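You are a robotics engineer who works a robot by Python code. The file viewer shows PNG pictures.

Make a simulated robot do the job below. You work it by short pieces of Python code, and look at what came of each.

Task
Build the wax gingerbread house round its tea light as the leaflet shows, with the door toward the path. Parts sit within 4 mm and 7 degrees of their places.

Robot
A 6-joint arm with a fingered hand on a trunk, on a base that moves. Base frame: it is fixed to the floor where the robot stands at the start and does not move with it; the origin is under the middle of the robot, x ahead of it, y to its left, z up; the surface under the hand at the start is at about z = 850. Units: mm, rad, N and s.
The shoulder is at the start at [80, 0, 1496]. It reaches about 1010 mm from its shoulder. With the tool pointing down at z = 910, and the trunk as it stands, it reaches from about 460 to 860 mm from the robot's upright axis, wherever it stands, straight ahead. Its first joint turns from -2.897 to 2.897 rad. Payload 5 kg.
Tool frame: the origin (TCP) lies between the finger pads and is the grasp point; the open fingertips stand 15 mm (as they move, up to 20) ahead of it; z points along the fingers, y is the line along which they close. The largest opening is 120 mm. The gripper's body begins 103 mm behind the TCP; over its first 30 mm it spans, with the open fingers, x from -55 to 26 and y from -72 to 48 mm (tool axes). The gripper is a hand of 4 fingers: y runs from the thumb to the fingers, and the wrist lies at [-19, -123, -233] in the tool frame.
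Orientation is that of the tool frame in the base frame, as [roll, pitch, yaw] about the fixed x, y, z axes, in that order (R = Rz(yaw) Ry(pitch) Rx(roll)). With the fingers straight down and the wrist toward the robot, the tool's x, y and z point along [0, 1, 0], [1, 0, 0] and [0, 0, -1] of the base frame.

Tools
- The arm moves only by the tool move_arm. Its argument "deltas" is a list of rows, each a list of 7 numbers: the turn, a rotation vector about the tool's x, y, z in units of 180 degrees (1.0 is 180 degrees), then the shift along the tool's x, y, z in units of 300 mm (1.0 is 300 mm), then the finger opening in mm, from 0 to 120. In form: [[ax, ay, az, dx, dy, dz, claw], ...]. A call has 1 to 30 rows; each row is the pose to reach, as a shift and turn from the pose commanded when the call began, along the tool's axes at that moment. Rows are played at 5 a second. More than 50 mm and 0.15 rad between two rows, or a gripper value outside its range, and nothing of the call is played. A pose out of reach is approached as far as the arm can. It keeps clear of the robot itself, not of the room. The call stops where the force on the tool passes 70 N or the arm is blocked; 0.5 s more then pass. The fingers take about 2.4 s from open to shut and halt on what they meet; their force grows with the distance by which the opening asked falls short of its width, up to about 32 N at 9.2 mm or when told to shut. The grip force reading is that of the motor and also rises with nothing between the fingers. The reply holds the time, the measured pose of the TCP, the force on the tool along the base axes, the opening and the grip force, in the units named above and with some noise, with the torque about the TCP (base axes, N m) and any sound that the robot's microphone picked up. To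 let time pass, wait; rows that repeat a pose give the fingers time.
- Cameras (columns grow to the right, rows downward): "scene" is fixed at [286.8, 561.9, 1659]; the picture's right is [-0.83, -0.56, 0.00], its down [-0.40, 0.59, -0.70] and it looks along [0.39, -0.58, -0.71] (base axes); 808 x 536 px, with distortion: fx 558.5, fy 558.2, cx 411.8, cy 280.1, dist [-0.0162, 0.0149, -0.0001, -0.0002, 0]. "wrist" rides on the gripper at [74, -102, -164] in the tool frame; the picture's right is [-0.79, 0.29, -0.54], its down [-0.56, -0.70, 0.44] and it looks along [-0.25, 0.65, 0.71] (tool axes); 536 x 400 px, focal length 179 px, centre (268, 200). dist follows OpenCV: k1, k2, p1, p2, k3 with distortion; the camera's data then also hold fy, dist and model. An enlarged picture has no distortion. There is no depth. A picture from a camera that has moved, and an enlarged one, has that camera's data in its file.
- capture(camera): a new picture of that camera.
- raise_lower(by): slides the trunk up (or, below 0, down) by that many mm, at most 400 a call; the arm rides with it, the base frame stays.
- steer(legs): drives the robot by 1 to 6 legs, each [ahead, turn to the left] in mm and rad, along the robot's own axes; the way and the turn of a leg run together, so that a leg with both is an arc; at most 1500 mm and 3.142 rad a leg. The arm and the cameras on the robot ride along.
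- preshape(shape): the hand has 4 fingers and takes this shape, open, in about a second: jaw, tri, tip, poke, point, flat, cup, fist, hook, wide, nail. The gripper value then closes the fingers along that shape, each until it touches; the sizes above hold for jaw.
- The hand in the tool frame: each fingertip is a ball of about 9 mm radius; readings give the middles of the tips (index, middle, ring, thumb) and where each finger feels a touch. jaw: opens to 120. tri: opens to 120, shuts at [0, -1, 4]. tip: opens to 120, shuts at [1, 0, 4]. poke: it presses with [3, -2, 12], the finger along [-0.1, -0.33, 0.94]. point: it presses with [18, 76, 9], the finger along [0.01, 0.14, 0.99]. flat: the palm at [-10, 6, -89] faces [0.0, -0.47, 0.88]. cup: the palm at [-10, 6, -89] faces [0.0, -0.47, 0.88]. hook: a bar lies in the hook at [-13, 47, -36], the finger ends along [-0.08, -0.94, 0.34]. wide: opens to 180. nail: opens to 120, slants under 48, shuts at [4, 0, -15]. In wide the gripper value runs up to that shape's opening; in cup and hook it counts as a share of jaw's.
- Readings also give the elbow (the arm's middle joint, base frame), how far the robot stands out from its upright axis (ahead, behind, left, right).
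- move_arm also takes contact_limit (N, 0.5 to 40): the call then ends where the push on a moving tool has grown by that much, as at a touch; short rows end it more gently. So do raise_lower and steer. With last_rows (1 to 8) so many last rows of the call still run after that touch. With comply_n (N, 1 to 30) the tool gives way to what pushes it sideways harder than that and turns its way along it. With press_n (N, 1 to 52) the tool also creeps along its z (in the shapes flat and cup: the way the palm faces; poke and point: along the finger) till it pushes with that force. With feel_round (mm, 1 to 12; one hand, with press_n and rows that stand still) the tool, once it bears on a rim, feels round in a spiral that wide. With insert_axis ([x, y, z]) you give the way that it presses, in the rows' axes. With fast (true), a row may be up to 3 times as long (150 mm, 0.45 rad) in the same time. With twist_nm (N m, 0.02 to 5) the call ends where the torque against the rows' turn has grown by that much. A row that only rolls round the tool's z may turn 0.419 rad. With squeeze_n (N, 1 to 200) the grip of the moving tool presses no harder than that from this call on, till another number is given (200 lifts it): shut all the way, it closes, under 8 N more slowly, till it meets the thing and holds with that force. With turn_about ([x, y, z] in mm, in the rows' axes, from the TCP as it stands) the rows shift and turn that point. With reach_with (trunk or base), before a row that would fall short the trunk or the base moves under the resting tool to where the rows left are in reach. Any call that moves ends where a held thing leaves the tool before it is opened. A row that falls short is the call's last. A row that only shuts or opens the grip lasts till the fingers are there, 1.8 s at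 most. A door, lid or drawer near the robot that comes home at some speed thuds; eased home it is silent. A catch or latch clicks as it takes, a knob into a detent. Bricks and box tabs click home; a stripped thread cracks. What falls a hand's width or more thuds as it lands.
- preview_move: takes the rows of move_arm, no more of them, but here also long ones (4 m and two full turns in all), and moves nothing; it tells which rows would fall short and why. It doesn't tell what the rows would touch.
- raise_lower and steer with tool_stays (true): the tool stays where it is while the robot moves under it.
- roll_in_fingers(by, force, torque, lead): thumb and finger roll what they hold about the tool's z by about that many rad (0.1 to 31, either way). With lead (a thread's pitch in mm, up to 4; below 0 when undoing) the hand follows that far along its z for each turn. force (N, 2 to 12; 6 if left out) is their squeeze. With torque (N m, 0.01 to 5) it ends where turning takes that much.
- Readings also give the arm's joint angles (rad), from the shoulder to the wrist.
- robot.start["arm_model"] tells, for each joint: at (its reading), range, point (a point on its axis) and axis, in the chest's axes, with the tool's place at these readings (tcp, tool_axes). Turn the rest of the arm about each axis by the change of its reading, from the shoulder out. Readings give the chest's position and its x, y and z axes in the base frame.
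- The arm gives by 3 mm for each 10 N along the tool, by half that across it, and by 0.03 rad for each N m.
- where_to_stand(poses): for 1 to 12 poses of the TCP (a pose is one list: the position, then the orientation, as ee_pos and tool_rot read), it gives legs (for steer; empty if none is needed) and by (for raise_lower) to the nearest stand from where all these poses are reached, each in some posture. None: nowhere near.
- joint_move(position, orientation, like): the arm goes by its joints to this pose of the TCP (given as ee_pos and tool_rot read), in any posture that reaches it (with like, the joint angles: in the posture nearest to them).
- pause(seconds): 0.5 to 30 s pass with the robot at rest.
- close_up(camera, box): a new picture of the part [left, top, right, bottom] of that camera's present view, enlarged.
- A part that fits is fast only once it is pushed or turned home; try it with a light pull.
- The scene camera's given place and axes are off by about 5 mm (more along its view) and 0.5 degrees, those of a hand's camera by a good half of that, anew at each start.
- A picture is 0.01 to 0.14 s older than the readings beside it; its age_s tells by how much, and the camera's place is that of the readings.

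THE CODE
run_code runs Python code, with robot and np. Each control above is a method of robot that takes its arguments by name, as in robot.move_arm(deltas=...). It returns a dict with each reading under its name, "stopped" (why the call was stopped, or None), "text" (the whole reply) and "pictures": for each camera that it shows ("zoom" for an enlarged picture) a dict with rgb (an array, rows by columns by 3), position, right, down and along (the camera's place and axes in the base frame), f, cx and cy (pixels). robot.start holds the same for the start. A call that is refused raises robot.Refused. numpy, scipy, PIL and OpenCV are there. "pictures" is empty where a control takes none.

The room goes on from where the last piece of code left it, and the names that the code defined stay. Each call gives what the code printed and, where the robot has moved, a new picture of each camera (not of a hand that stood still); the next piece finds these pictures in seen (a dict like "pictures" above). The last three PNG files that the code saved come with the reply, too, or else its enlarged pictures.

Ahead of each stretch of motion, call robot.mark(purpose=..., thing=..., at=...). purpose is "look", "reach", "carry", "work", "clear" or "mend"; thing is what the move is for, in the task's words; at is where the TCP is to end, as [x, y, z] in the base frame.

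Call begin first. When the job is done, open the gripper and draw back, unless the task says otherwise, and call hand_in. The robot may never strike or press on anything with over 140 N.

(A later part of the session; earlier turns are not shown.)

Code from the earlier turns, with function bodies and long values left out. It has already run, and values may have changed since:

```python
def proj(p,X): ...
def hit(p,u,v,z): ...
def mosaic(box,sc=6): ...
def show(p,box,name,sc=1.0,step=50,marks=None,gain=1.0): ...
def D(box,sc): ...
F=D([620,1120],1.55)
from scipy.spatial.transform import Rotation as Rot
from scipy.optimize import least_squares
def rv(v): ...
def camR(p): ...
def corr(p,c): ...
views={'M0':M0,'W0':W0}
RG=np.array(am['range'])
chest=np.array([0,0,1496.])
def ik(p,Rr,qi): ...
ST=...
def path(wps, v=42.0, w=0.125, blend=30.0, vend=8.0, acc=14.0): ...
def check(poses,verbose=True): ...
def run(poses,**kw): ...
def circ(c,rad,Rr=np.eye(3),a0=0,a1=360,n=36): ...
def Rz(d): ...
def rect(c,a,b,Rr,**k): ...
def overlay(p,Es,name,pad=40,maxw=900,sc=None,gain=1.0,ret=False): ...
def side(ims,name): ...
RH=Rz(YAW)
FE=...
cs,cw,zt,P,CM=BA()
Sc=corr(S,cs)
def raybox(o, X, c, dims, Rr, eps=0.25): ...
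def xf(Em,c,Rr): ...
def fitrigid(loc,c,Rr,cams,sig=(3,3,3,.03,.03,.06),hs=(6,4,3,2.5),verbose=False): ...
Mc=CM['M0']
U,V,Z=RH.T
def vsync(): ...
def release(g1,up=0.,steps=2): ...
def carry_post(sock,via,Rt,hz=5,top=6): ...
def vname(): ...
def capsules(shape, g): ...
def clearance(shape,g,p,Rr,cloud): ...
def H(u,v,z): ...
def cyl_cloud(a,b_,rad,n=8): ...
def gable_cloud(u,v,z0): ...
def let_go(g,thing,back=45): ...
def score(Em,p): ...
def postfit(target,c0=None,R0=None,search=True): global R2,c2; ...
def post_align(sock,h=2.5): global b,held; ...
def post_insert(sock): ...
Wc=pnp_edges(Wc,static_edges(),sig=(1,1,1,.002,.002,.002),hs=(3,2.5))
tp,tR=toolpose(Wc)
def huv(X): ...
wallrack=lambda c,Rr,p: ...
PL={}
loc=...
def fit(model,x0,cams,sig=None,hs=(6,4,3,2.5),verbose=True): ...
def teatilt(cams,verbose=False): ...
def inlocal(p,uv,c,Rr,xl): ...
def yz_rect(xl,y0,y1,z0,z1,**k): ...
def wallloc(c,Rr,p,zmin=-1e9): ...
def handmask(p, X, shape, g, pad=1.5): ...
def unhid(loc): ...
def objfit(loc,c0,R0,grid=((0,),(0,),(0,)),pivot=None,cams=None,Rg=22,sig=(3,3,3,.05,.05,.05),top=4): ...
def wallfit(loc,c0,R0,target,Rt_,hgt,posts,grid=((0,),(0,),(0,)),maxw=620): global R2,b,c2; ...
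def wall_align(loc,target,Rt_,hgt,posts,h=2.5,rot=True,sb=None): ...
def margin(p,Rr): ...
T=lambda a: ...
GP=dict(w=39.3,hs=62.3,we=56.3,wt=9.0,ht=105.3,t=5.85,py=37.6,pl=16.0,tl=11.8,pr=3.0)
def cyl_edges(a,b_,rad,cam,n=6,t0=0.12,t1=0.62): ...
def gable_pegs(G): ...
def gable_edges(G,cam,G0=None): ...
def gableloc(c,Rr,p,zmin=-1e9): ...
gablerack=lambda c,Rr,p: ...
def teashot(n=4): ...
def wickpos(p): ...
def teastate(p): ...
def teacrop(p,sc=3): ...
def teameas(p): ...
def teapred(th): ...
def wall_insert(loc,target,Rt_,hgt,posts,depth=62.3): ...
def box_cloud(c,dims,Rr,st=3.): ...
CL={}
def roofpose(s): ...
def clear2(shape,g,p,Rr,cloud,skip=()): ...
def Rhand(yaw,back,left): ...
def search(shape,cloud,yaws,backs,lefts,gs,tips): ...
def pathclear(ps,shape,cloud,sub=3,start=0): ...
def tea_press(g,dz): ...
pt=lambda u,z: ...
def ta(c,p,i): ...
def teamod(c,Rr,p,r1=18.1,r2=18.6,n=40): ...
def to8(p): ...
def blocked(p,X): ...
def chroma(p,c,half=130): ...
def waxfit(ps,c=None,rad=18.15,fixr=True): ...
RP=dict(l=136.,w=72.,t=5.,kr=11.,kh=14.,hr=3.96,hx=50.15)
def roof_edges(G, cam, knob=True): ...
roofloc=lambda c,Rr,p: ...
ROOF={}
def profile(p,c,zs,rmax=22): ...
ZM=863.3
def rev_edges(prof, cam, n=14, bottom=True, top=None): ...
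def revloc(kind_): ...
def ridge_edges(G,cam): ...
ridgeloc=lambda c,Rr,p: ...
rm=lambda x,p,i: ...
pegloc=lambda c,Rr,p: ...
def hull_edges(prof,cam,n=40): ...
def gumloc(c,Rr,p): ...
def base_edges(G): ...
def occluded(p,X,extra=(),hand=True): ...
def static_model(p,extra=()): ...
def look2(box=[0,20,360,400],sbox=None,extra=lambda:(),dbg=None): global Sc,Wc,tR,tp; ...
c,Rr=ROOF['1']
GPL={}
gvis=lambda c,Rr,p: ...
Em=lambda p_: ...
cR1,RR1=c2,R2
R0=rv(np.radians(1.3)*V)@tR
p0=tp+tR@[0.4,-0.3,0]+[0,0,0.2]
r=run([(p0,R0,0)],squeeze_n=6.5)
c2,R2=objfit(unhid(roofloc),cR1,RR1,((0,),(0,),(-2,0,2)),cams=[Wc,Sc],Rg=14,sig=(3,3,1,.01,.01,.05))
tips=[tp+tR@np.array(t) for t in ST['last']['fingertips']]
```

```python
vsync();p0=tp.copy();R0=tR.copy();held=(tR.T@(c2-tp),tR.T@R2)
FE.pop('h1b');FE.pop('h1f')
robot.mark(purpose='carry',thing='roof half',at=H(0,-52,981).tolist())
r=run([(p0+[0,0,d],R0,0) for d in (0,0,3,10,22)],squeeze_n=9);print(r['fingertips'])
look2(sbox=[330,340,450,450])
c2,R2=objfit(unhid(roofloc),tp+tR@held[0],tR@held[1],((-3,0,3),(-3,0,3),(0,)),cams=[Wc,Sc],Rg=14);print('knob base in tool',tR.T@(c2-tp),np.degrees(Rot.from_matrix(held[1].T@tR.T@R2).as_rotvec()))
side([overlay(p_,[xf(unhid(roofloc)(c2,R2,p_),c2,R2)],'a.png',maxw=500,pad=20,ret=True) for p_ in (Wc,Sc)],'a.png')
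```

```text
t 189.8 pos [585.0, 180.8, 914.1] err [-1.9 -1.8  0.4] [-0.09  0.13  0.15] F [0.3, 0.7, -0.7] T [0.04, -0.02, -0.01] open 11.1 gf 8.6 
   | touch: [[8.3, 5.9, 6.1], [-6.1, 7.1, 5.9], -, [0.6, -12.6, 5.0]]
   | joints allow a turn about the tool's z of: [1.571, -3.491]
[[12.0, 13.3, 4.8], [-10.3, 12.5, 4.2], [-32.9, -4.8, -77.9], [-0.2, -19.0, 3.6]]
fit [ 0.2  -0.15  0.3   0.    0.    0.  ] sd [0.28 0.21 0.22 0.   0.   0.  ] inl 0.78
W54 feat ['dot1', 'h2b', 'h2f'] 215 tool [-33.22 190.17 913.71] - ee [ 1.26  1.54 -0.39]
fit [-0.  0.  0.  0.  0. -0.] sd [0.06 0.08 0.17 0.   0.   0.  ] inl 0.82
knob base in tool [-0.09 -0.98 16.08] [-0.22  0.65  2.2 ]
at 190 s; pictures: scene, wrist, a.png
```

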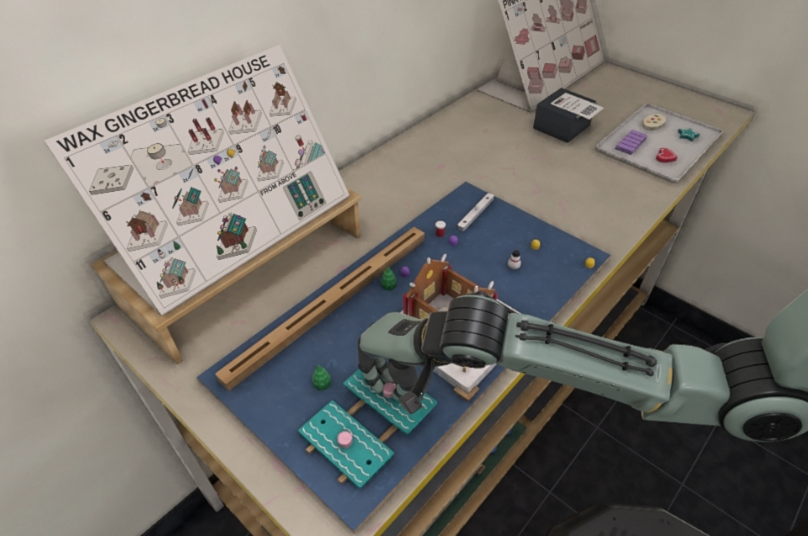

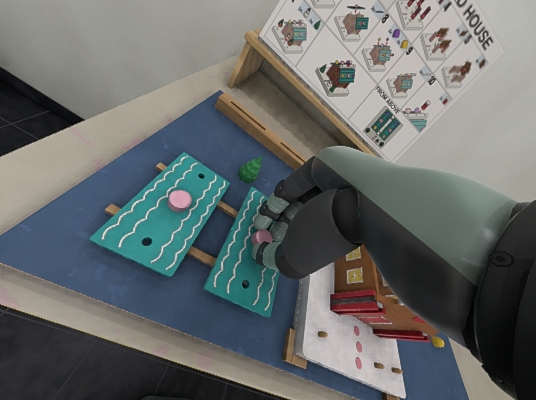

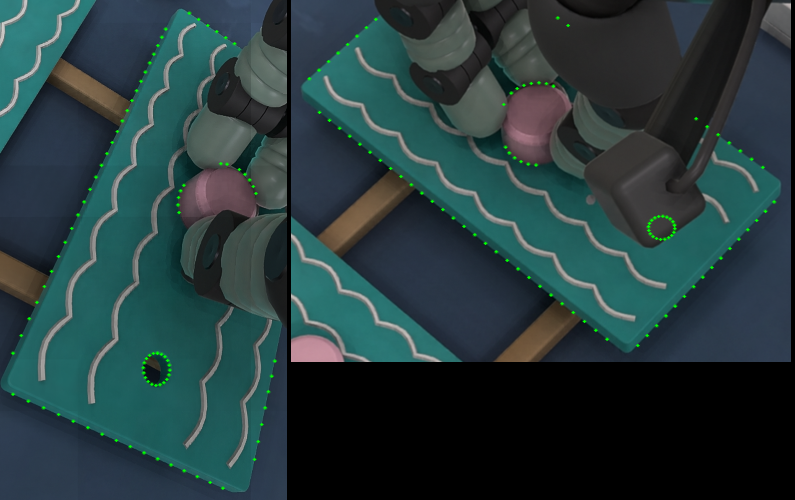

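```python
from scipy.spatial import cKDTree
def pegsof(side_):
    out=[]
    for k in ('B','D'):
        a,d,l=gable_pegs(GP)[side_];c_,R_=GPL[k];out.append((c_+R_@a,R_@d))
    return out
def roofseat(side_):
    (a,d),(b_,e)=pegsof(side_);n=rv(np.radians(40 if side_=='R' else -40)*U)@Z;x=(a-b_)/np.linalg.norm(a-b_);n=n-(n@x)*x;n/=np.linalg.norm(n)
    print('peg spacing',np.linalg.norm(a-b_));return (a+b_)/2+n*RP['t'],np.c_[x,np.cross(n,x),n]
RS,RRS=roofseat('R');print(huv(RS))
held=(tR.T@(c2-tp),tR.T@R2)
def toolfor(c,Rr,held): Rt=Rr@held[1].T;return c-Rt@held[0],Rt
HOUSE=np.vstack([CL[k] for k in ('posts','walls','gB','gD','base')])
def partclear(ps,held,dims,off,cloud,sub=3):
    out=[];prev=(ST['p'],ST['R'])
    for p_,R_,g in ps:
        m=1e9
        for t in np.arange(1,sub+1)/sub:
            Rt=prev[1]@rv(Rot.from_matrix(prev[1].T@R_).as_rotvec()*t);c=prev[0]+(p_-prev[0])*t+Rt@held[0];Xl=(cloud-c)@(Rt@held[1])-off
            m=min(m,np.linalg.norm(np.maximum(np.abs(Xl)-np.array(dims)/2,0),axis=1).min())
        out.append(round(float(m),1));prev=(p_,R_)
    return out
vsync();n=RRS[:,2]
wps=[(*toolfor(H(-28,150,1035),RH,held),0),(*toolfor(H(0,-30,1045),rv(np.radians(22)*U)@RH,held),0),(*toolfor(RS+n*48,RRS,held),0),(*toolfor(RS+n*21.5,RRS,held),0)]
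ps=path(wps,blend=22,v=34,w=0.10,acc=10);check(ps);pc=partclear(ps,held,[136,72,5.7],[0,0,-2.85],HOUSE);print(pc);assert min(pc)>3.5
r=run(ps);print(r['fingertips'])
def roofbox(): return [(tp+tR@(held[0]+held[1]@[0,0,-2.85]),[141,77,9],tR@held[1])]
look2(sbox=[390,215,540,365],extra=roofbox,dbg='b.png')
def rooffit(seat,Rs,grid=((0,),(0,),(0,)),cams=None,side_='R'):
    global c2,R2
    def lc(c,Rr,p):
        Em=unhid(roofloc)(c,Rr,p);return Em
    c2,R2=objfit(lc,tp+tR@held[0],tR@held[1],grid,cams=cams or [Wc],Rg=16)
    print('in tool',tR.T@(c2-tp),'slip deg',np.degrees(Rot.from_matrix(held[1].T@tR.T@R2).as_rotvec()),'\noffset (along, across, normal)',Rs.T@(c2-seat),'rot',np.degrees(Rot.from_matrix(Rs.T@R2).as_rotvec()))
    pg=lambda p_:[cyl_edges(a,a+d*16,2.85,p_['position'],t0=0,t1=0.7) for a,d in pegsof(side_)]
    side([overlay(p_,[xf(lc(c2,R2,p_),c2,R2)]+pg(p_),'a.png',maxw=620,pad=20,ret=True) for p_ in (Wc,Sc)],'a.png')
rooffit(RS,RRS,((-4,0,4),(-3,0,3),(-3,0,3)))
```

```text
peg spacing 101.6898166482964
[  0.37 -42.34 969.78]
rows 17 ikerr 0.00 maxdq 0.13 margin 0.42 [ 0.55  0.11  0.    1.77  0.79 -1.39 -0.08]
[59.3, 60.3, 69.1, 77.1, 76.0, 69.2, 52.1, 38.2, 24.7, 25.3, 34.0, 40.0, 35.7, 32.8, 24.5, 13.6, 6.5]
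t 193.5 pos [587.7, -77.7, 998.5] err [ 0.4 -1.2 -0.2] [-0.09  0.06 -0.06] F [0.5, 0.7, -0.3] T [0.01, -0.02, 0.03] open 11.3 gf 9.0 
   | touch: [[8.1, 8.2, 8.4], [-7.2, 6.3, 9.9], -, [0.6, -10.8, 5.7]]
   | joints allow a turn about the tool's z of: [1.396, -1.571]
[[10.9, 12.7, 6.2], [-12.5, 11.2, 3.6], [-32.9, -4.8, -77.9], [-0.2, -17.9, 2.2]]
fit [ 0.05 -0.01  0.12 -0.    0.   -0.  ] sd [0.25 0.12 0.21 0.   0.   0.  ] inl 0.83
W55 feat ['dot1', 'dot2', 'dot3', 'h2b', 'h2f'] 451 tool [   2.06  -66.78 1000.28] - ee [0.69 0.69 1.78]
fit [-0.01 -0.01  0.02  0.    0.    0.  ] sd [0.14 0.11 0.3  0.01 0.   0.  ] inl 0.61
in tool [ 0.81 -1.02 13.3 ] slip deg [3.49 1.97 1.83] 
offset (along, across, normal) [ 1.06  1.64 25.75] rot [3.31 2.   1.74]
at 194 s; pictures: scene, wrist, b.png, a.png
```

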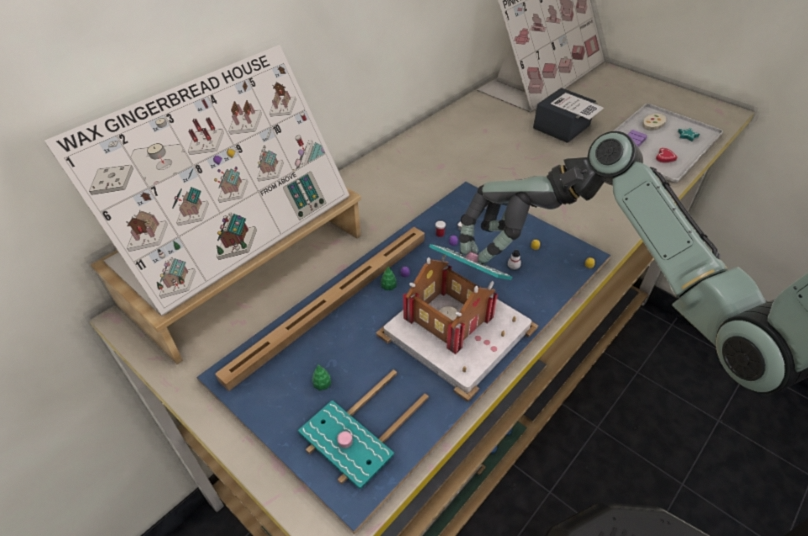

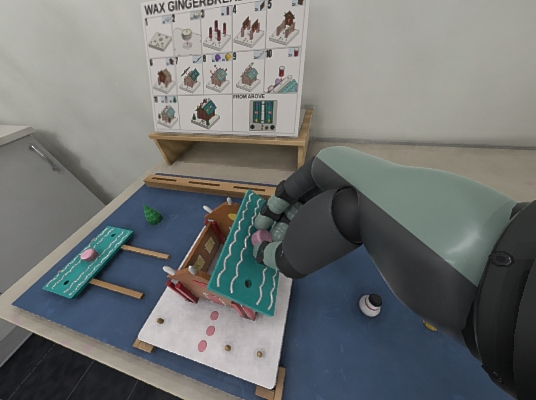

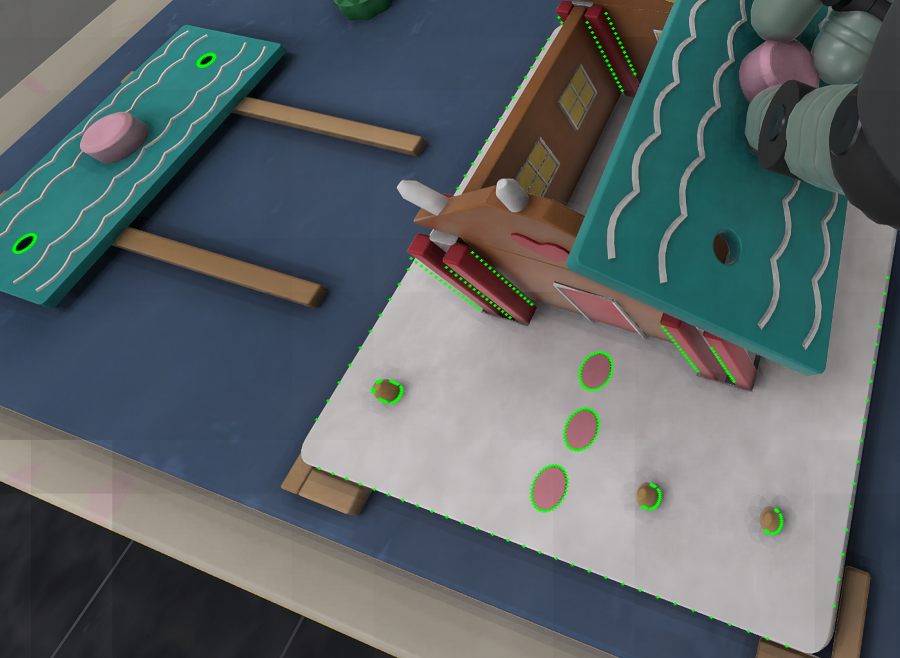

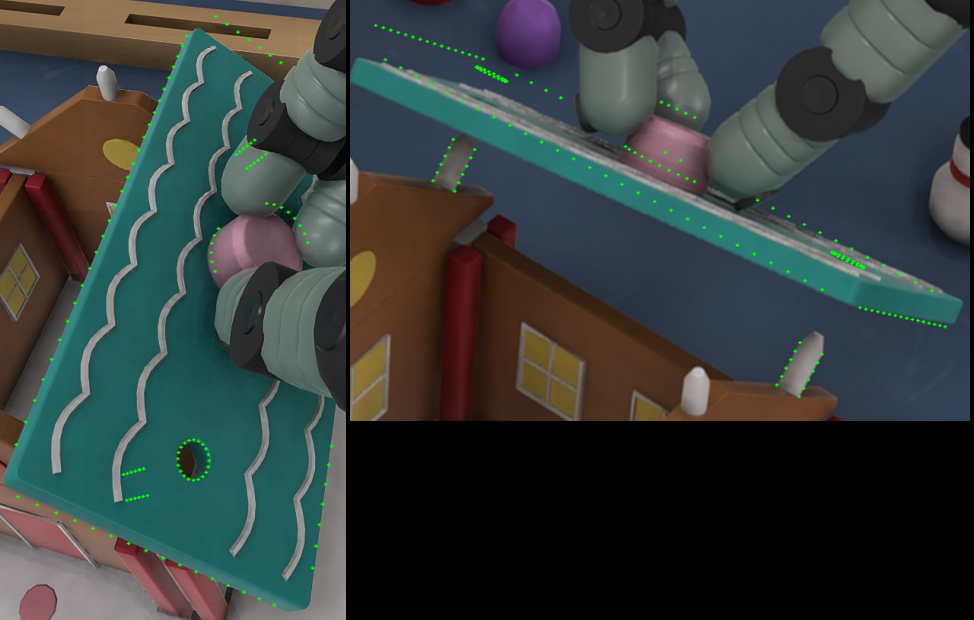

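```python
rooffit(RS,RRS,((-4,0,4,8),(3,6,9,12),(-3,0,3)),cams=[Wc,Sc])
for a,d in pegsof('R'): print('tip in plate frame',R2.T@(a+d*16-c2))
```

```text
fit [ 0.01 -0.   -0.01  0.   -0.    0.  ] sd [0.07 0.05 0.06 0.   0.   0.  ] inl 0.68
in tool [-0.52 -0.33 19.73] slip deg [6.4  5.69 0.98] 
offset (along, across, normal) [ 1.95  0.24 19.36] rot [6.22 5.71 0.88]
tip in plate frame [49.7  -1.68 -4.03]
tip in plate frame [-51.85  -0.71 -14.24]
at 194 s; pictures: a.png
```

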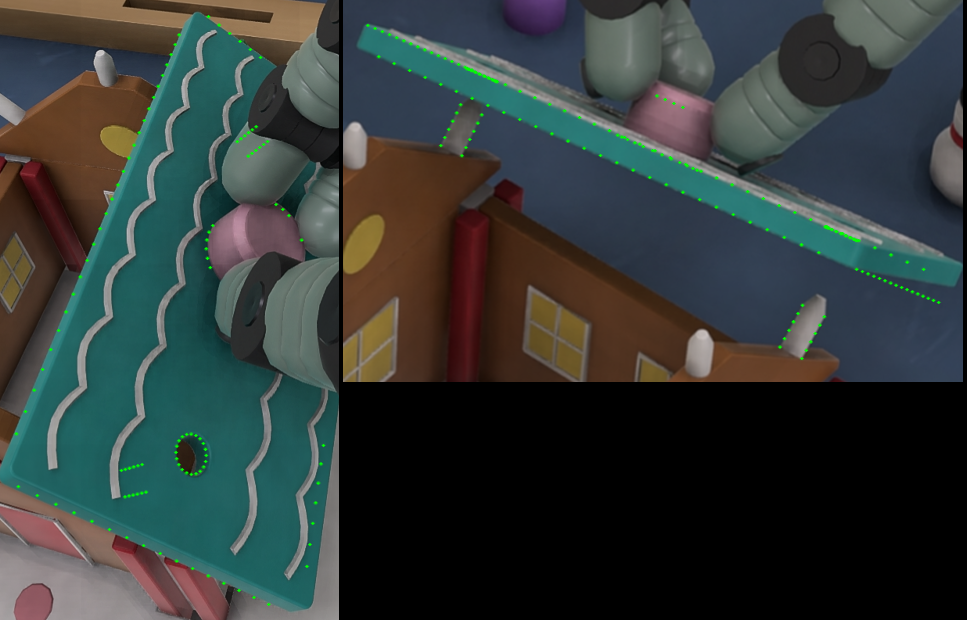

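```python
rooffit(RS,RRS,((-12,-9,-6,-3,0),(3,6,9),(-2,1,4)),cams=[Wc,Sc])
for a,d in pegsof('R'): print('tip in plate frame',R2.T@(a+d*16-c2))
```

```text
fit [-0.01  0.01 -0.01  0.    0.    0.  ] sd [0.09 0.05 0.08 0.   0.   0.  ] inl 0.38
in tool [-0.21 -0.24 16.97] slip deg [1.35 2.97 1.66] 
offset (along, across, normal) [ 1.94  0.56 22.12] rot [1.18 2.99 1.57]
tip in plate frame [49.58 -2.09 -9.22]
tip in plate frame [-52.31   0.6  -14.57]
at 194 s; pictures: a.png
```

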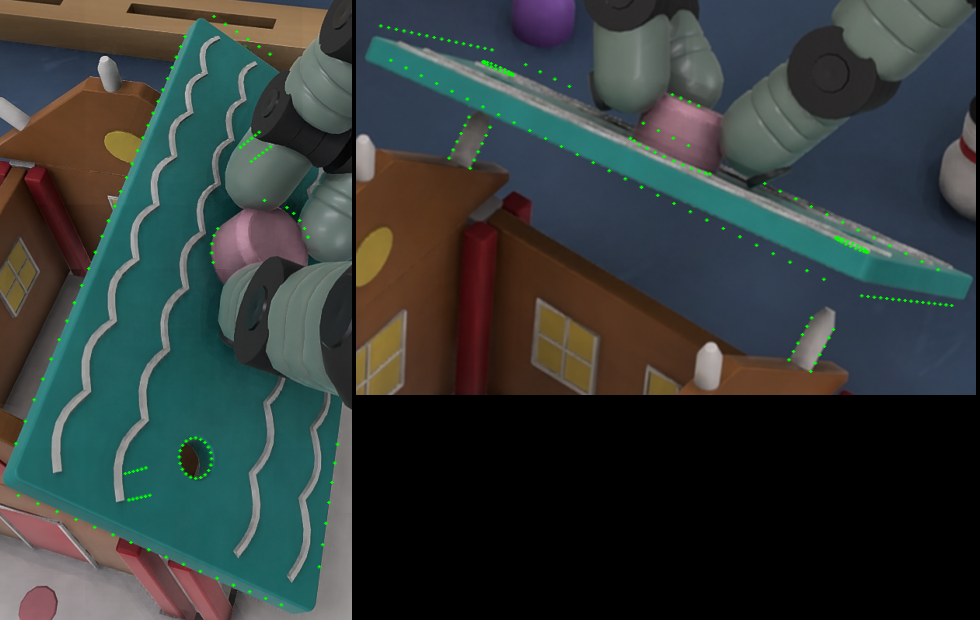

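```python
u=proj(Wc,c2)[0];bw=[int(u[0]-330),int(u[1]-300),int(u[0]+140),int(u[1]+440)];u=proj(Sc,c2)[0];bs=[int(u[0]-270),int(u[1]-140),int(u[0]+290),int(u[1]+190)];print(bw,bs)
show(Wc,bw,'a.png',1.4,0);show(Sc,bs,'b.png',2,0)
```

```text
[1225, 1023, 1695, 1763] [215, 131, 775, 461]
at 194 s; pictures: a.png, b.png
```

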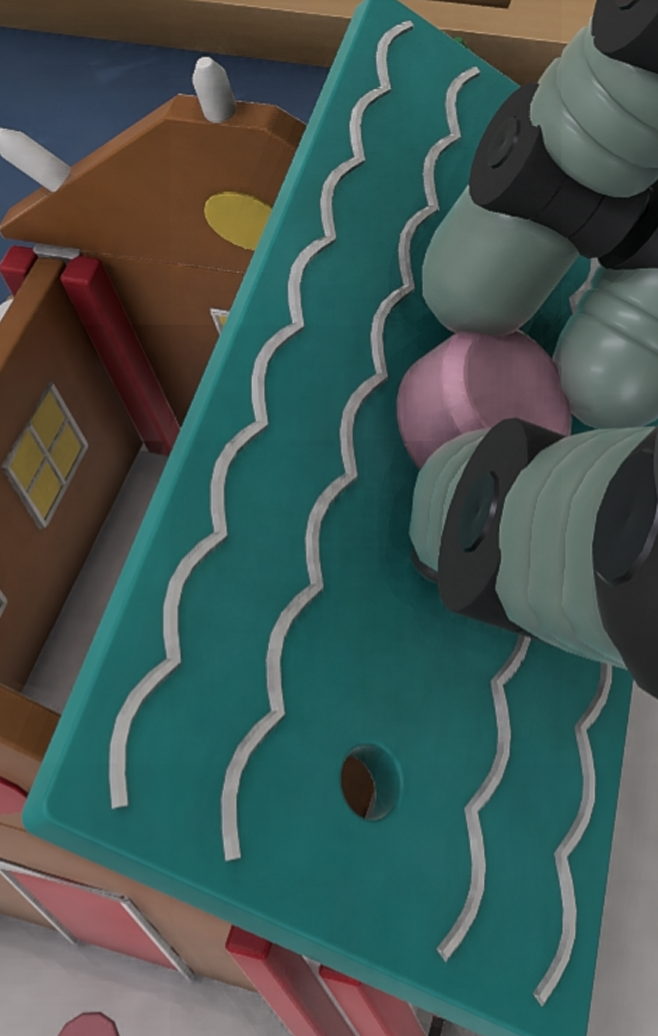

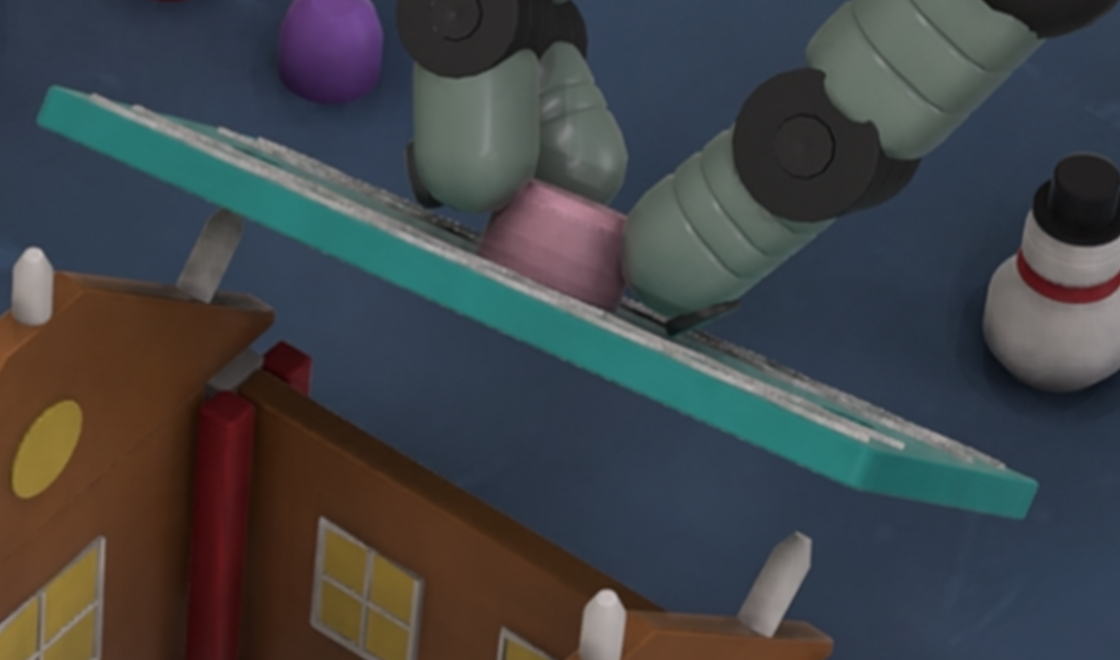

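```python
cR,RR=ROOF['1']
def rloc(uv,z=0.7): return RR.T@(hit(Mc,*uv,cR[2]+z)-cR)
Lo=[rloc(F(*q)) for q in ((554,275),(617,328),(683,381),(750,434),(818,489),(886,546),(955,602),(1026,661),(1097,719))]
Li=[rloc(F(*q)) for q in ((610,226),(675,276),(740,329),(806,381),(873,436),(942,490),(1011,547),(1082,603),(1154,662))]
Ri=[rloc(F(*q)) for q in ((1263,548),(1190,492),(1120,438))];Ro=[rloc(F(*q)) for q in ((1316,493),(1245,439),(1174,385))]
print(np.array(Lo)[:,:2].T,np.array(Li)[:,:2].T,np.array(Ri)[:,:2].T,np.array(Ro)[:,:2].T,sep='\n')
Wm=D(bw,1.4);Sm=D(bs,2)
wp=[Wm(*q) for q in ((411,24),(387,88),(362,158),(331,238),(299,324),(265,423),(223,533),(176,661),(119,806),(478,70),(456,136),(435,208),(411,287),(383,376),(353,476),(319,586),(281,712),(233,858),(443,957),(469,809),(496,682),(540,1000),(560,855),(580,730))]
Xw=np.array(Lo+Li+Ri+Ro);Xs=np.array([[67.5,35.5,0],[67.5,35.5,-5.7],[-67.7,35.7,-5.7],[-67.5,-35.5,0],[-67.5,-35.5,-5.7]]);sp=[Sm(*q) for q in ((52,86),(37,123),(860,490),(1040,482),(1024,519))]
s=least_squares(lambda x:np.r_[(proj(Wc,Xw@(rv(x[3:])@R2).T+c2+x[:3])-wp).ravel(),(proj(Sc,Xs@(rv(x[3:])@R2).T+c2+x[:3])-sp).ravel()],np.zeros(6))
c2,R2=c2+s.x[:3],rv(s.x[3:])@R2;print('rms',s.fun.std(),RRS.T@(c2-RS),np.degrees(Rot.from_matrix(RRS.T@R2).as_rotvec()))
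IC=dict(x0=63.,yi=14.3,yo=27.3,A=3.2,z=0.5,r=0.75)
def icing(G,cam):
    out=[];xs=np.linspace(-G['x0'],G['x0'],9)
    for sy in (1,-1):
        for y0 in (G['yi'],G['yo']):
            for xa,xb in zip(xs[:-1],xs[1:]):
                t=np.array([0.12,0.5,0.88]);X=np.c_[xa+(xb-xa)*t,sy*(y0+G['A']*np.sin(np.pi*t)),G['z']+0*t];T_=np.c_[(xb-xa)+0*t,sy*G['A']*np.pi*np.cos(np.pi*t),0*t];T_/=np.linalg.norm(T_,axis=1)[:,None]
                s_=np.cross(T_,cam-X);s_/=np.linalg.norm(s_,axis=1)[:,None];out+=[np.c_[X+k*G['r']*s_,T_] for k in (1,-1)]
    return np.vstack(out)
IC.update(x0=(Lo[0][0]-Lo[-1][0]+Li[0][0]-Li[-1][0])/4,yi=(np.mean(Li,0)[1]-np.mean(Ri,0)[1])/2,yo=(np.mean(Lo,0)[1]-np.mean(Ro,0)[1])/2)
cams=[CM[v] for v in ('M0','W4','W23','W50')];camls=[RR.T@(p['position']-cR) for p in cams];keys=list(IC)
x=fit(lambda x,p,i:xf(icing(dict(zip(keys,x)),camls[i]),cR,RR),[IC[k] for k in keys],cams,[1,1,1,1,.5,.3],hs=(3,2.5,2));IC=dict(zip(keys,x))
def roofloc(c,Rr,p):
    cam=Rr.T@(p['position']-c);Em=roof_edges(RP,cam)
    if cam[2]/np.linalg.norm(cam)>0.3:
        I_=icing(IC,cam);I_=I_[~raybox(cam,I_[:,:3],np.array([0,0,6.]),[21,21,13],np.eye(3))];return np.vstack([Em,I_])
    return Em[40:]
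c2,R2=fitrigid(unhid(roofloc),c2,R2,[Wc,Sc],sig=(1,1,1,.02,.02,.02),hs=(3,2.5,2),verbose=True)
print('in tool',tR.T@(c2-tp),'slip',np.degrees(Rot.from_matrix(held[1].T@tR.T@R2).as_rotvec()),RRS.T@(c2-RS),np.degrees(Rot.from_matrix(RRS.T@R2).as_rotvec()))
for a,d in pegsof('R'): print('tip in plate frame',R2.T@(a+d*16-c2))
side([overlay(p_,[xf(unhid(roofloc)(c2,R2,p_),c2,R2)],'a.png',maxw=620,pad=20,ret=True) for p_ in (Wc,Sc)],'a.png')
```

```text
[[ 64.07  48.07  31.95  15.96  -0.17 -16.3  -32.16 -48.38 -64.2 ]
 [ 27.91  28.18  28.1   27.9   27.87  28.12  28.12  28.31  28.36]]
[[ 63.97  48.03  31.91  16.05  -0.08 -16.08 -32.2  -48.18 -64.38]
 [ 14.17  13.88  14.03  13.91  14.12  13.95  14.21  14.1   14.29]]
[[-64.12 -47.88 -32.02]
 [-14.   -13.9  -13.84]]
[[-64.04 -48.18 -32.06]
 [-28.05 -27.99 -27.94]]
rms 0.9281078826414761 [ 0.98  0.65 22.06] [2.68 5.83 0.69]
fit [64.23 14.04 28.07  3.    0.3   0.78] sd [0.06 0.04 0.04 0.05 0.03 0.01] inl 0.77
fit [ 0.31  0.04 -0.12 -0.01 -0.   -0.  ] sd [0.04 0.03 0.05 0.   0.   0.  ] inl 0.81
in tool [-0.16 -0.91 17.14] slip [2.39 5.59 0.83] [ 1.28  0.64 21.92] [2.21 5.61 0.74]
tip in plate frame [50.61 -1.6  -6.66]
tip in plate frame [-50.96  -0.53 -16.66]
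at 194 s; pictures: a.png
```

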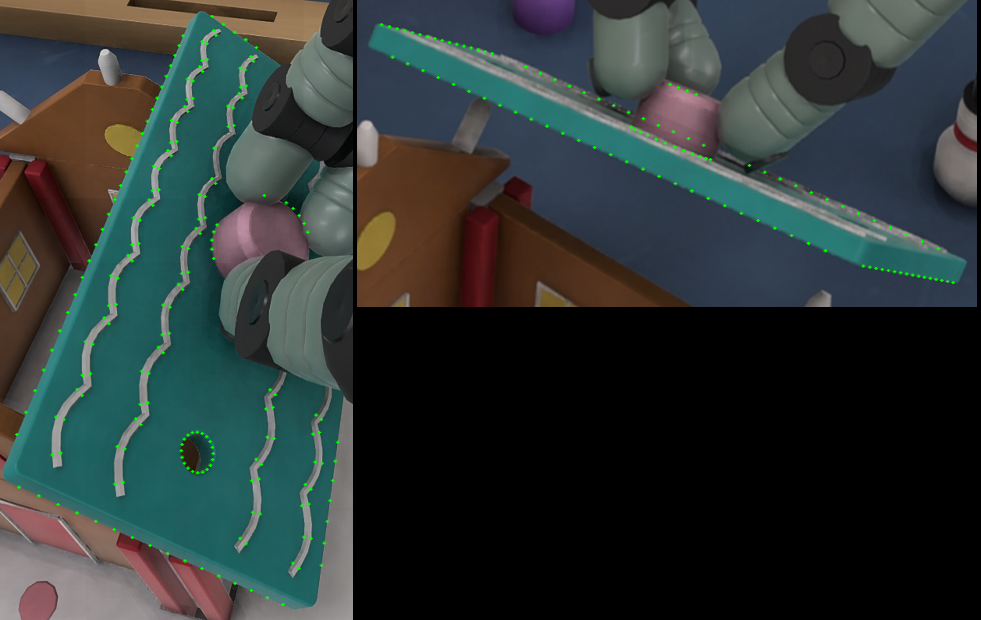

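```python
held=(tR.T@(c2-tp),tR.T@R2);vsync();n=RRS[:,2]
p1,R1=toolfor(RS+n*20,RRS,held);mid=((tp+p1)/2,tR@rv(Rot.from_matrix(tR.T@R1).as_rotvec()/2),0)
r=run([mid]+[(p1-n*d,R1,0) for d in (0,2,4.5,7.5,10)],contact_limit=3);print(r['fingertips'])
look2(sbox=[390,215,540,365],extra=roofbox)
rooffit(RS,RRS,((-2,0,2),(-3,0,3),(0,)),cams=[Wc,Sc])
for a,d in pegsof('R'): print('tip in plate frame',R2.T@(a+d*16-c2))
```

```text
t 194.8 pos [583.5, -76.5, 997.8] err [0. 0. 0.] [0. 0. 0.] F [0.6, -0.4, -0.6] T [0.02, -0.01, -0.01] open 0.0 gf 0.1 STOP stopped in row 4: the held thing left the tool; the commanded pose is now the measured one
   | joints allow a turn about the tool's z of: [1.571, -1.745]
   | stopped in row 4: the held thing left the tool; the commanded pose is now the measured one
[[11.5, 5.4, 5.8], [-12.2, 7.7, 4.3], [-33.1, -8.4, -64.8], [0.1, -12.1, 2.4]]
fit [ 0.26  0.01  0.45 -0.    0.   -0.  ] sd [0.23 0.12 0.18 0.   0.   0.  ] inl 0.77
W56 feat ['dot1', 'dot2', 'dot3', 'h2b', 'h2f'] 465 tool [ -1.77 -64.58 998.82] - ee [1.37 2.16 1.02]
fit [-0.02 -0.01 -0.06 -0.    0.   -0.  ] sd [0.19 0.09 0.28 0.01 0.   0.  ] inl 0.11
in tool [-1.88 -2.58 13.45] slip deg [0.25 3.26 0.05] 
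offset (along, across, normal) [-3.08 -0.69 22.93] rot [0.46 3.19 0.27]
tip in plate frame [54.71  0.39 -9.6 ]
tip in plate frame [-47.2    0.79 -15.29]
at 195 s; pictures: scene, wrist, a.png
```

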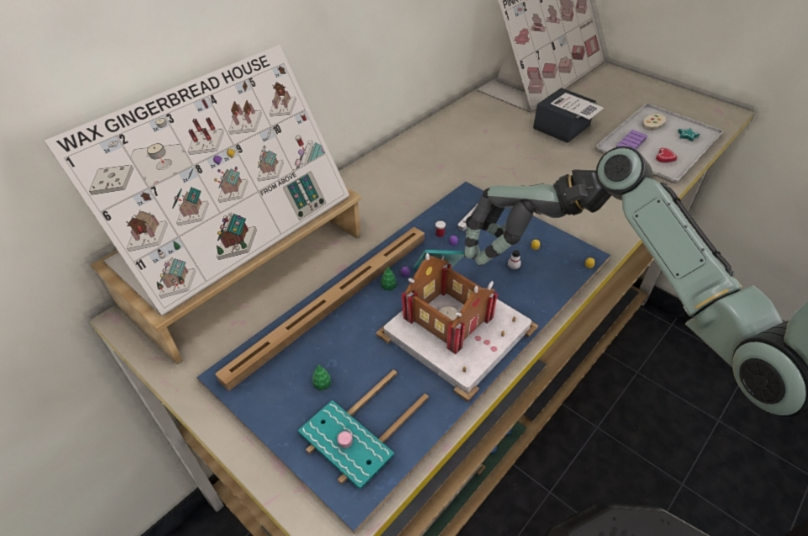

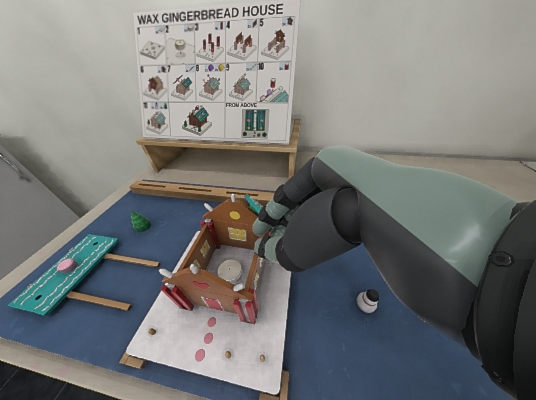

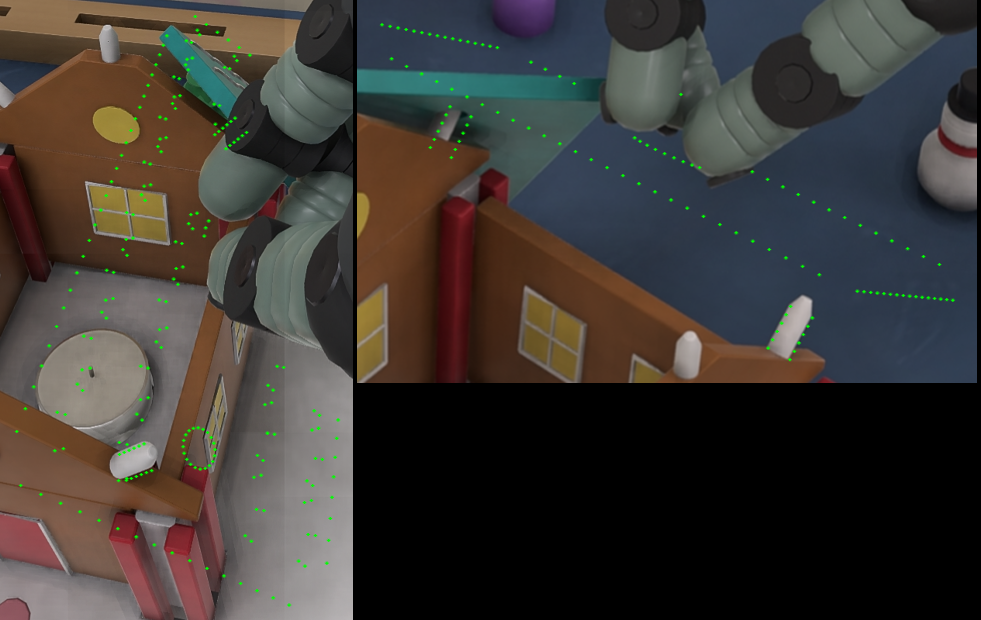

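```python
r=robot.capture(camera='scene');print(r['text'])
Sx=corr(mosaic([380,215,500,335]),cs);show(Sx,[0,0,720,720],'a.png',1.5,0)
Wx=views['W56'];show(Wc,[1200,950,2100,1650],'b.png',1.2,0,gain=1.3)
```

```text
taken
at 195 s; pictures: a.png, b.png
```

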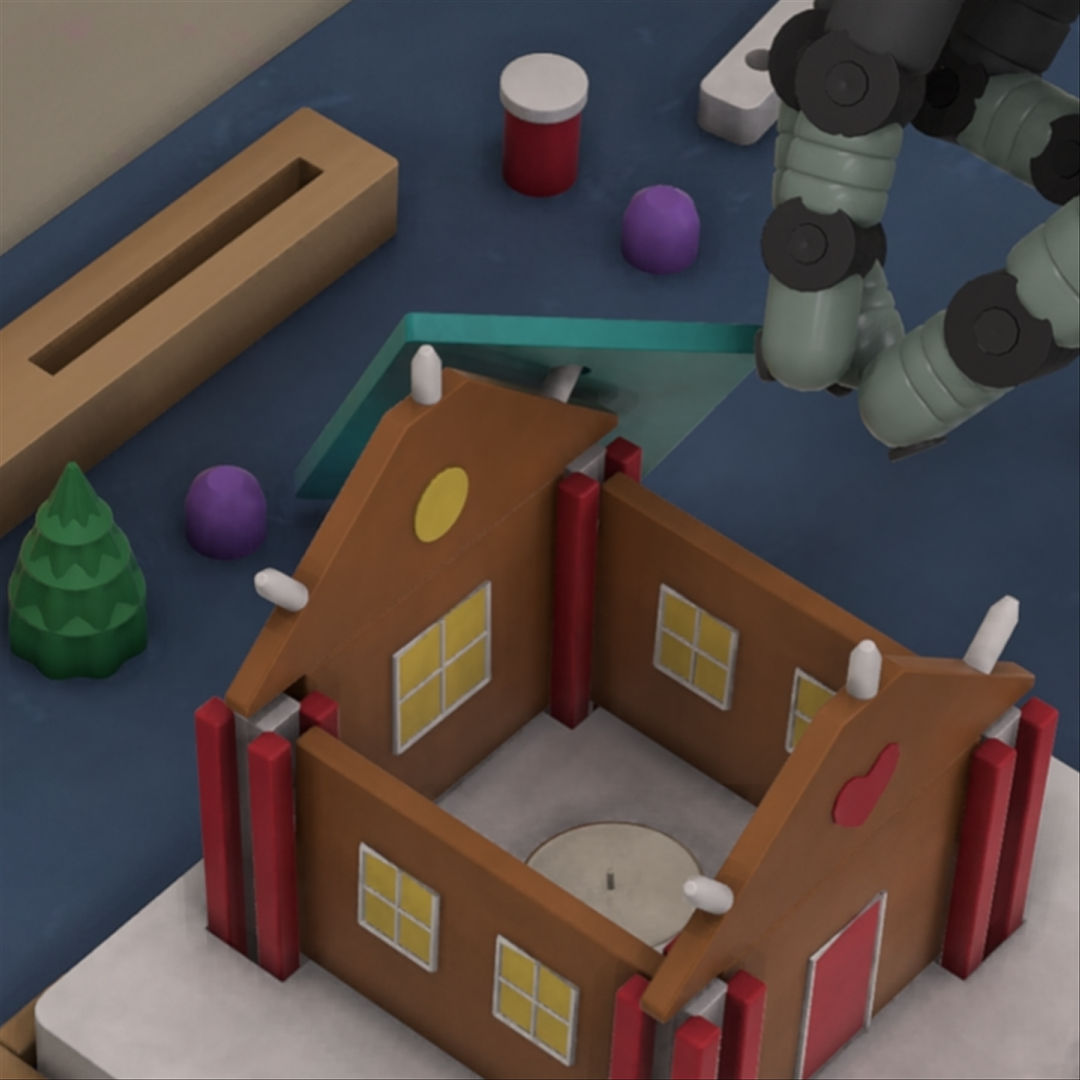

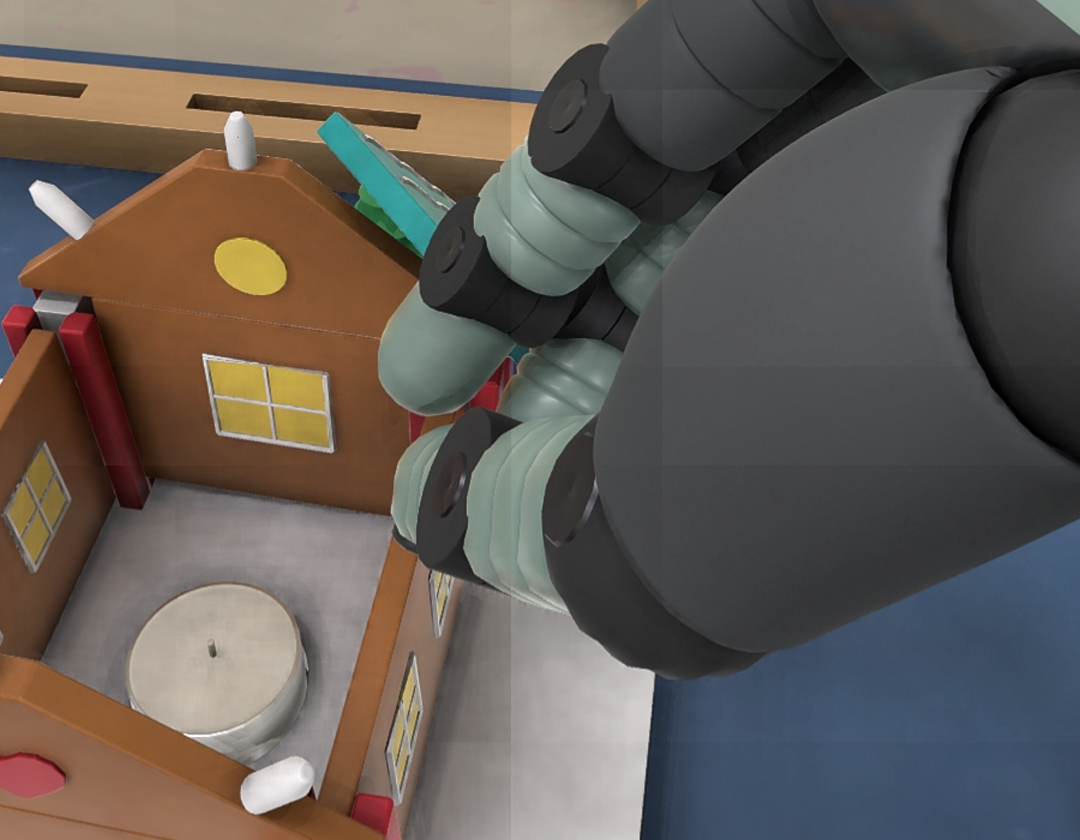

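```python
Sm=D([0,0],1.5);Wm=D([1200,950],1.2)
pts_s=[([67.7,-35.7,0],Sm(410,313)),([67.7,-35.7,-5.7],Sm(405,341)),([-67.7,-35.7,-5.7],Sm(297,498)),([50.15,0,-5.7],Sm(572,379))]
pts_w=[([67.7,-35.7,0],Wm(337,112)),([67.7,-35.7,-5.7],Wm(318,132))]
lines_s=[([68,-36,0],[68,36,0],Sm(750,323)),([68,-36,-5.7],[68,36,-5.7],Sm(750,352)),([68,36,-5.7],[-68,36,-5.7],Sm(750,377)),([68,36,-5.7],[-68,36,-5.7],Sm(647,478)),([68,-36,0],[-68,-36,0],Sm(310,455)),([-68,-36,-5.7],[-68,36,-5.7],Sm(328,499))]
lines_w=[([68,-36,-5.7],[68,36,-5.7],Wm(420,256))]
def resid(x):
    Rr=rv(x[3:]);c=x[:3];out=[]
    for cam,pts_,ls in ((Sx,pts_s,lines_s),(Wc,pts_w,lines_w)):
        for X,uv in pts_: out+=list(proj(cam,Rr@X+c)[0]-uv)
        for a,b_,uv in ls:
            ua,ub=proj(cam,np.array([a,b_])@Rr.T+c);d=(ub-ua)/np.linalg.norm(ub-ua);out.append(d[0]*(uv[1]-ua[1])-d[1]*(uv[0]-ua[0]))
    return np.array(out)
best=None;rng=np.random.default_rng(0)
for i in range(30):
    s=least_squares(resid,np.r_[H(70,-70,920),Rot.random(random_state=i).as_rotvec()])
    if best is None or s.cost<best.cost: best=s
cF,RF=best.x[:3],rv(best.x[3:]);print(best.fun.round(1));print(huv(cF));print(RH.T@RF)
for sx in (1,-1):
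    for sy in (1,-1): print(sx,sy,huv(cF+RF@[68*sx,36*sy,0]),huv(cF+RF@[68*sx,36*sy,-5.7]))
a,d=pegsof('R')[0];print('peg tip',RF.T@(a+16*d-cF),'dir',RF.T@d,'knob top',huv(cF+RF[:,2]*12.5))
overlay(Sx,[xf(np.vstack([rect([0,0,z],136,72,np.eye(3)) for z in (0,-5.7)]+[circ([50.15,0,-5.7],4)]),cF,RF)],'a.png',maxw=700,pad=40)
```

```text
[-1.1  0.5  2.4  0.9  0.7  0.2 -1.  -5.1 -2.3 -1.8 -0.6  0.6 -0.5 -0.4 -0.5  0.5 -0.7  0.   1.7]
[ 80.67 -64.21 931.06]
[[-0.46 -0.68  0.57]
 [ 0.29 -0.72 -0.63]
 [ 0.84 -0.13  0.53]]
1 1 [ 24.9  -70.52 983.69] [ 21.66 -66.91 980.69]
1 -1 [ 74.06 -18.7  992.75] [ 70.82 -15.1  989.75]
-1 1 [  87.27 -109.71  869.37] [  84.03 -106.11  866.37]
-1 -1 [136.44 -57.9  878.43] [133.19 -54.3  875.43]
peg tip [57.18  2.79 -1.96] dir [0.45 0.35 0.82] knob top [ 87.78 -72.1  937.65]
at 195 s; pictures: a.png
```

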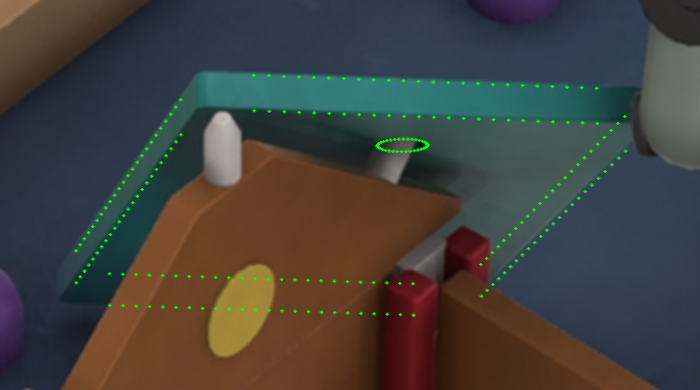

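```python
for k,u in (('B',50),('D',-50)):
    c_,R_=fitrigid(gvis,*GPL[k],[Sx,Wc],sig=(.7,.7,.7,.01,.02,.02),verbose=True);print(k,huv(c_),np.degrees(Rot.from_matrix(RH.T@R_).as_rotvec()),[huv(c_+R_@(a+d*l)) for a,d,l in gable_pegs(GP).values()]);GPL[k]=(c_,R_)
for s in ('BL','FL','FR'):
    a=fitrigid(loc,*PL[s],[Sx],sig=(1,1,.1,.02,.02,.03));print(s,RH.T@(a[0]-P['s'+s]),np.degrees(Rot.from_matrix(RH.T@a[1]).as_rotvec()))
def resid2(x):
    Rr=rv(x[3:]);return np.r_[resid(x),((x[:3]+Rr@[-67.6,35.6,-5.5])[2]-ZM)*4]
s=least_squares(resid2,best.x,loss='soft_l1');cF,RF=s.x[:3],rv(s.x[3:]);print(s.fun.round(1),huv(cF));a,d=pegsof('R')[0];print('peg tip',RF.T@(a+16*d-cF))
def wgrip(c,Rr,sy,depth=2.4):
    # thumb on the plate's sy side, ball centres at the given depth under the top face
    z=-Rr[:,2];y=-sy*Rr[:,1];Rt=np.c_[np.cross(y,z),y,z];return c-Rr[:,2]*depth-Rt@[0,-0.5,3.8],Rt
RS,RRS=roofseat('R');LS,RLS=roofseat('L')
def bestik(p_,R_):
    res=[]
    for q4 in (-1.5,-0.6,0.6,1.5):
      for q6 in (-1.5,0,1.5):
        q,e=ik(p_,R_,[0.2,0.3,0,1.4,q4,-1.3,q6]);J=[0,1,3,4,5,6];m=np.minimum(q-RG[:,0],RG[:,1]-q)[J];res.append((round(e,0),-round(m.min(),2),q.round(2).tolist()))
    return min(res)
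for nm,(c,Rr),sys_ in (('fallen',(cF,RF),(1,)),('fallen up',(cF+RF[:,2]*40+[0,0,30],RF),(1,)),('R hov',(RS+RRS[:,2]*30,RRS),(1,-1)),('L hov',(LS+RLS[:,2]*30,RLS),(1,-1)),('roof2',ROOF['2'],(1,-1))):
    for sy in sys_:
        out=[]
        for hz in (1498,1558): chest[2]=hz;out.append(bestik(*wgrip(c,Rr,sy)))
        print(nm,sy,out)
chest[2]=1498
```

```text
fit [-0.4  -0.56  0.31  0.01  0.01  0.02] sd [0.48 0.38 0.18 0.   0.   0.  ] inl 0.15
B [ 49.88  -0.65 885.49] [0.1  0.86 2.38] [array([  51.63,   -0.83, 1002.22]), array([ 49.25,  47.85, 978.03]), array([ 53.28, -49.43, 977.83])]
fit [ 0.04  0.51  0.45 -0.   -0.    0.01] sd [0.19 0.17 0.08 0.   0.   0.  ] inl 0.79
D [-50.11  -0.13 885.63] [-0.07  0.02 -0.56] [array([ -50.07,    0.02, 1002.38]), array([-49.6 ,  48.67, 978.03]), array([-50.56, -48.7 , 978.15])]
BL [ 0.9   1.89 62.29] [-1.29  0.93 -1.52]
FL [-0.32  0.31 62.3 ] [-0.29 -0.22  0.22]
FR [-0.54  0.12 62.3 ] [-0.01 -0.25  1.06]
[-0.5  0.   3.   0.4  0.1  0.4 -0.6 -5.3 -2.2 -1.7 -0.4  0.6 -0.8 -0.6  0.3  0.5  0.  -0.1  2.2 13.5] [ 80.7  -64.23 931.  ]
peg tip [56.21  2.03 -0.36]
peg spacing 103.13755996303757
peg spacing 99.19888008736235
fallen 1 [(np.float64(71.0), np.float64(-0.17), [0.5, 0.88, 0.0, 0.21, 1.04, -1.6, -1.09]), (np.float64(97.0), np.float64(-0.17), [0.5, 0.83, 0.0, 0.21, 1.03, -1.52, -1.14])]
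fallen up 1 [(np.float64(70.0), np.float64(-0.17), [0.53, 0.95, 0.0, 0.21, 1.04, -1.66, -1.03]), (np.float64(94.0), np.float64(-0.17), [0.53, 0.9, 0.0, 0.21, 1.03, -1.58, -1.09])]
R hov 1 [(np.float64(13.0), np.float64(-0.0), [0.26, 0.34, 0.0, 1.68, 0.06, -2.01, 1.47]), (np.float64(0.0), np.float64(-0.11), [0.26, 0.31, 0.0, 1.57, 0.05, -1.89, 1.47])]
R hov -1 [(np.float64(0.0), np.float64(-0.05), [0.57, 0.58, 0.0, 0.85, -1.88, 1.96, 1.32]), (np.float64(0.0), np.float64(-0.17), [0.57, 0.74, 0.0, 0.36, 1.16, -1.84, -2.15])]
L hov 1 [(np.float64(11.0), np.float64(-0.0), [-0.5, 0.97, 0.0, 0.03, -1.0, -1.97, 2.32]), (np.float64(13.0), np.float64(-0.07), [-0.5, 0.83, 0.0, 0.21, -1.01, -1.94, 2.3])]
L hov -1 [(np.float64(0.0), np.float64(-0.04), [-0.19, 0.5, 0.0, 1.45, -0.05, -1.97, -1.27]), (np.float64(0.0), np.float64(-0.19), [-0.19, 0.47, 0.0, 1.32, -0.05, -1.81, -1.26])]
roof2 1 [(np.float64(8.0), np.float64(-0.17), [-0.66, 0.94, 0.0, 0.21, -0.44, -1.62, 2.45]), (np.float64(32.0), np.float64(-0.17), [-0.66, 0.87, 0.0, 0.21, -0.44, -1.5, 2.48])]
roof2 -1 [(np.float64(0.0), np.float64(-0.67), [-0.29, 0.43, 0.0, 1.15, 0.6, -1.34, -1.22]), (np.float64(0.0), np.float64(-0.84), [-0.29, 0.47, 0.0, 0.91, 0.64, -1.17, -1.35])]
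at 195 s; pictures: none, as the robot has not moved
```

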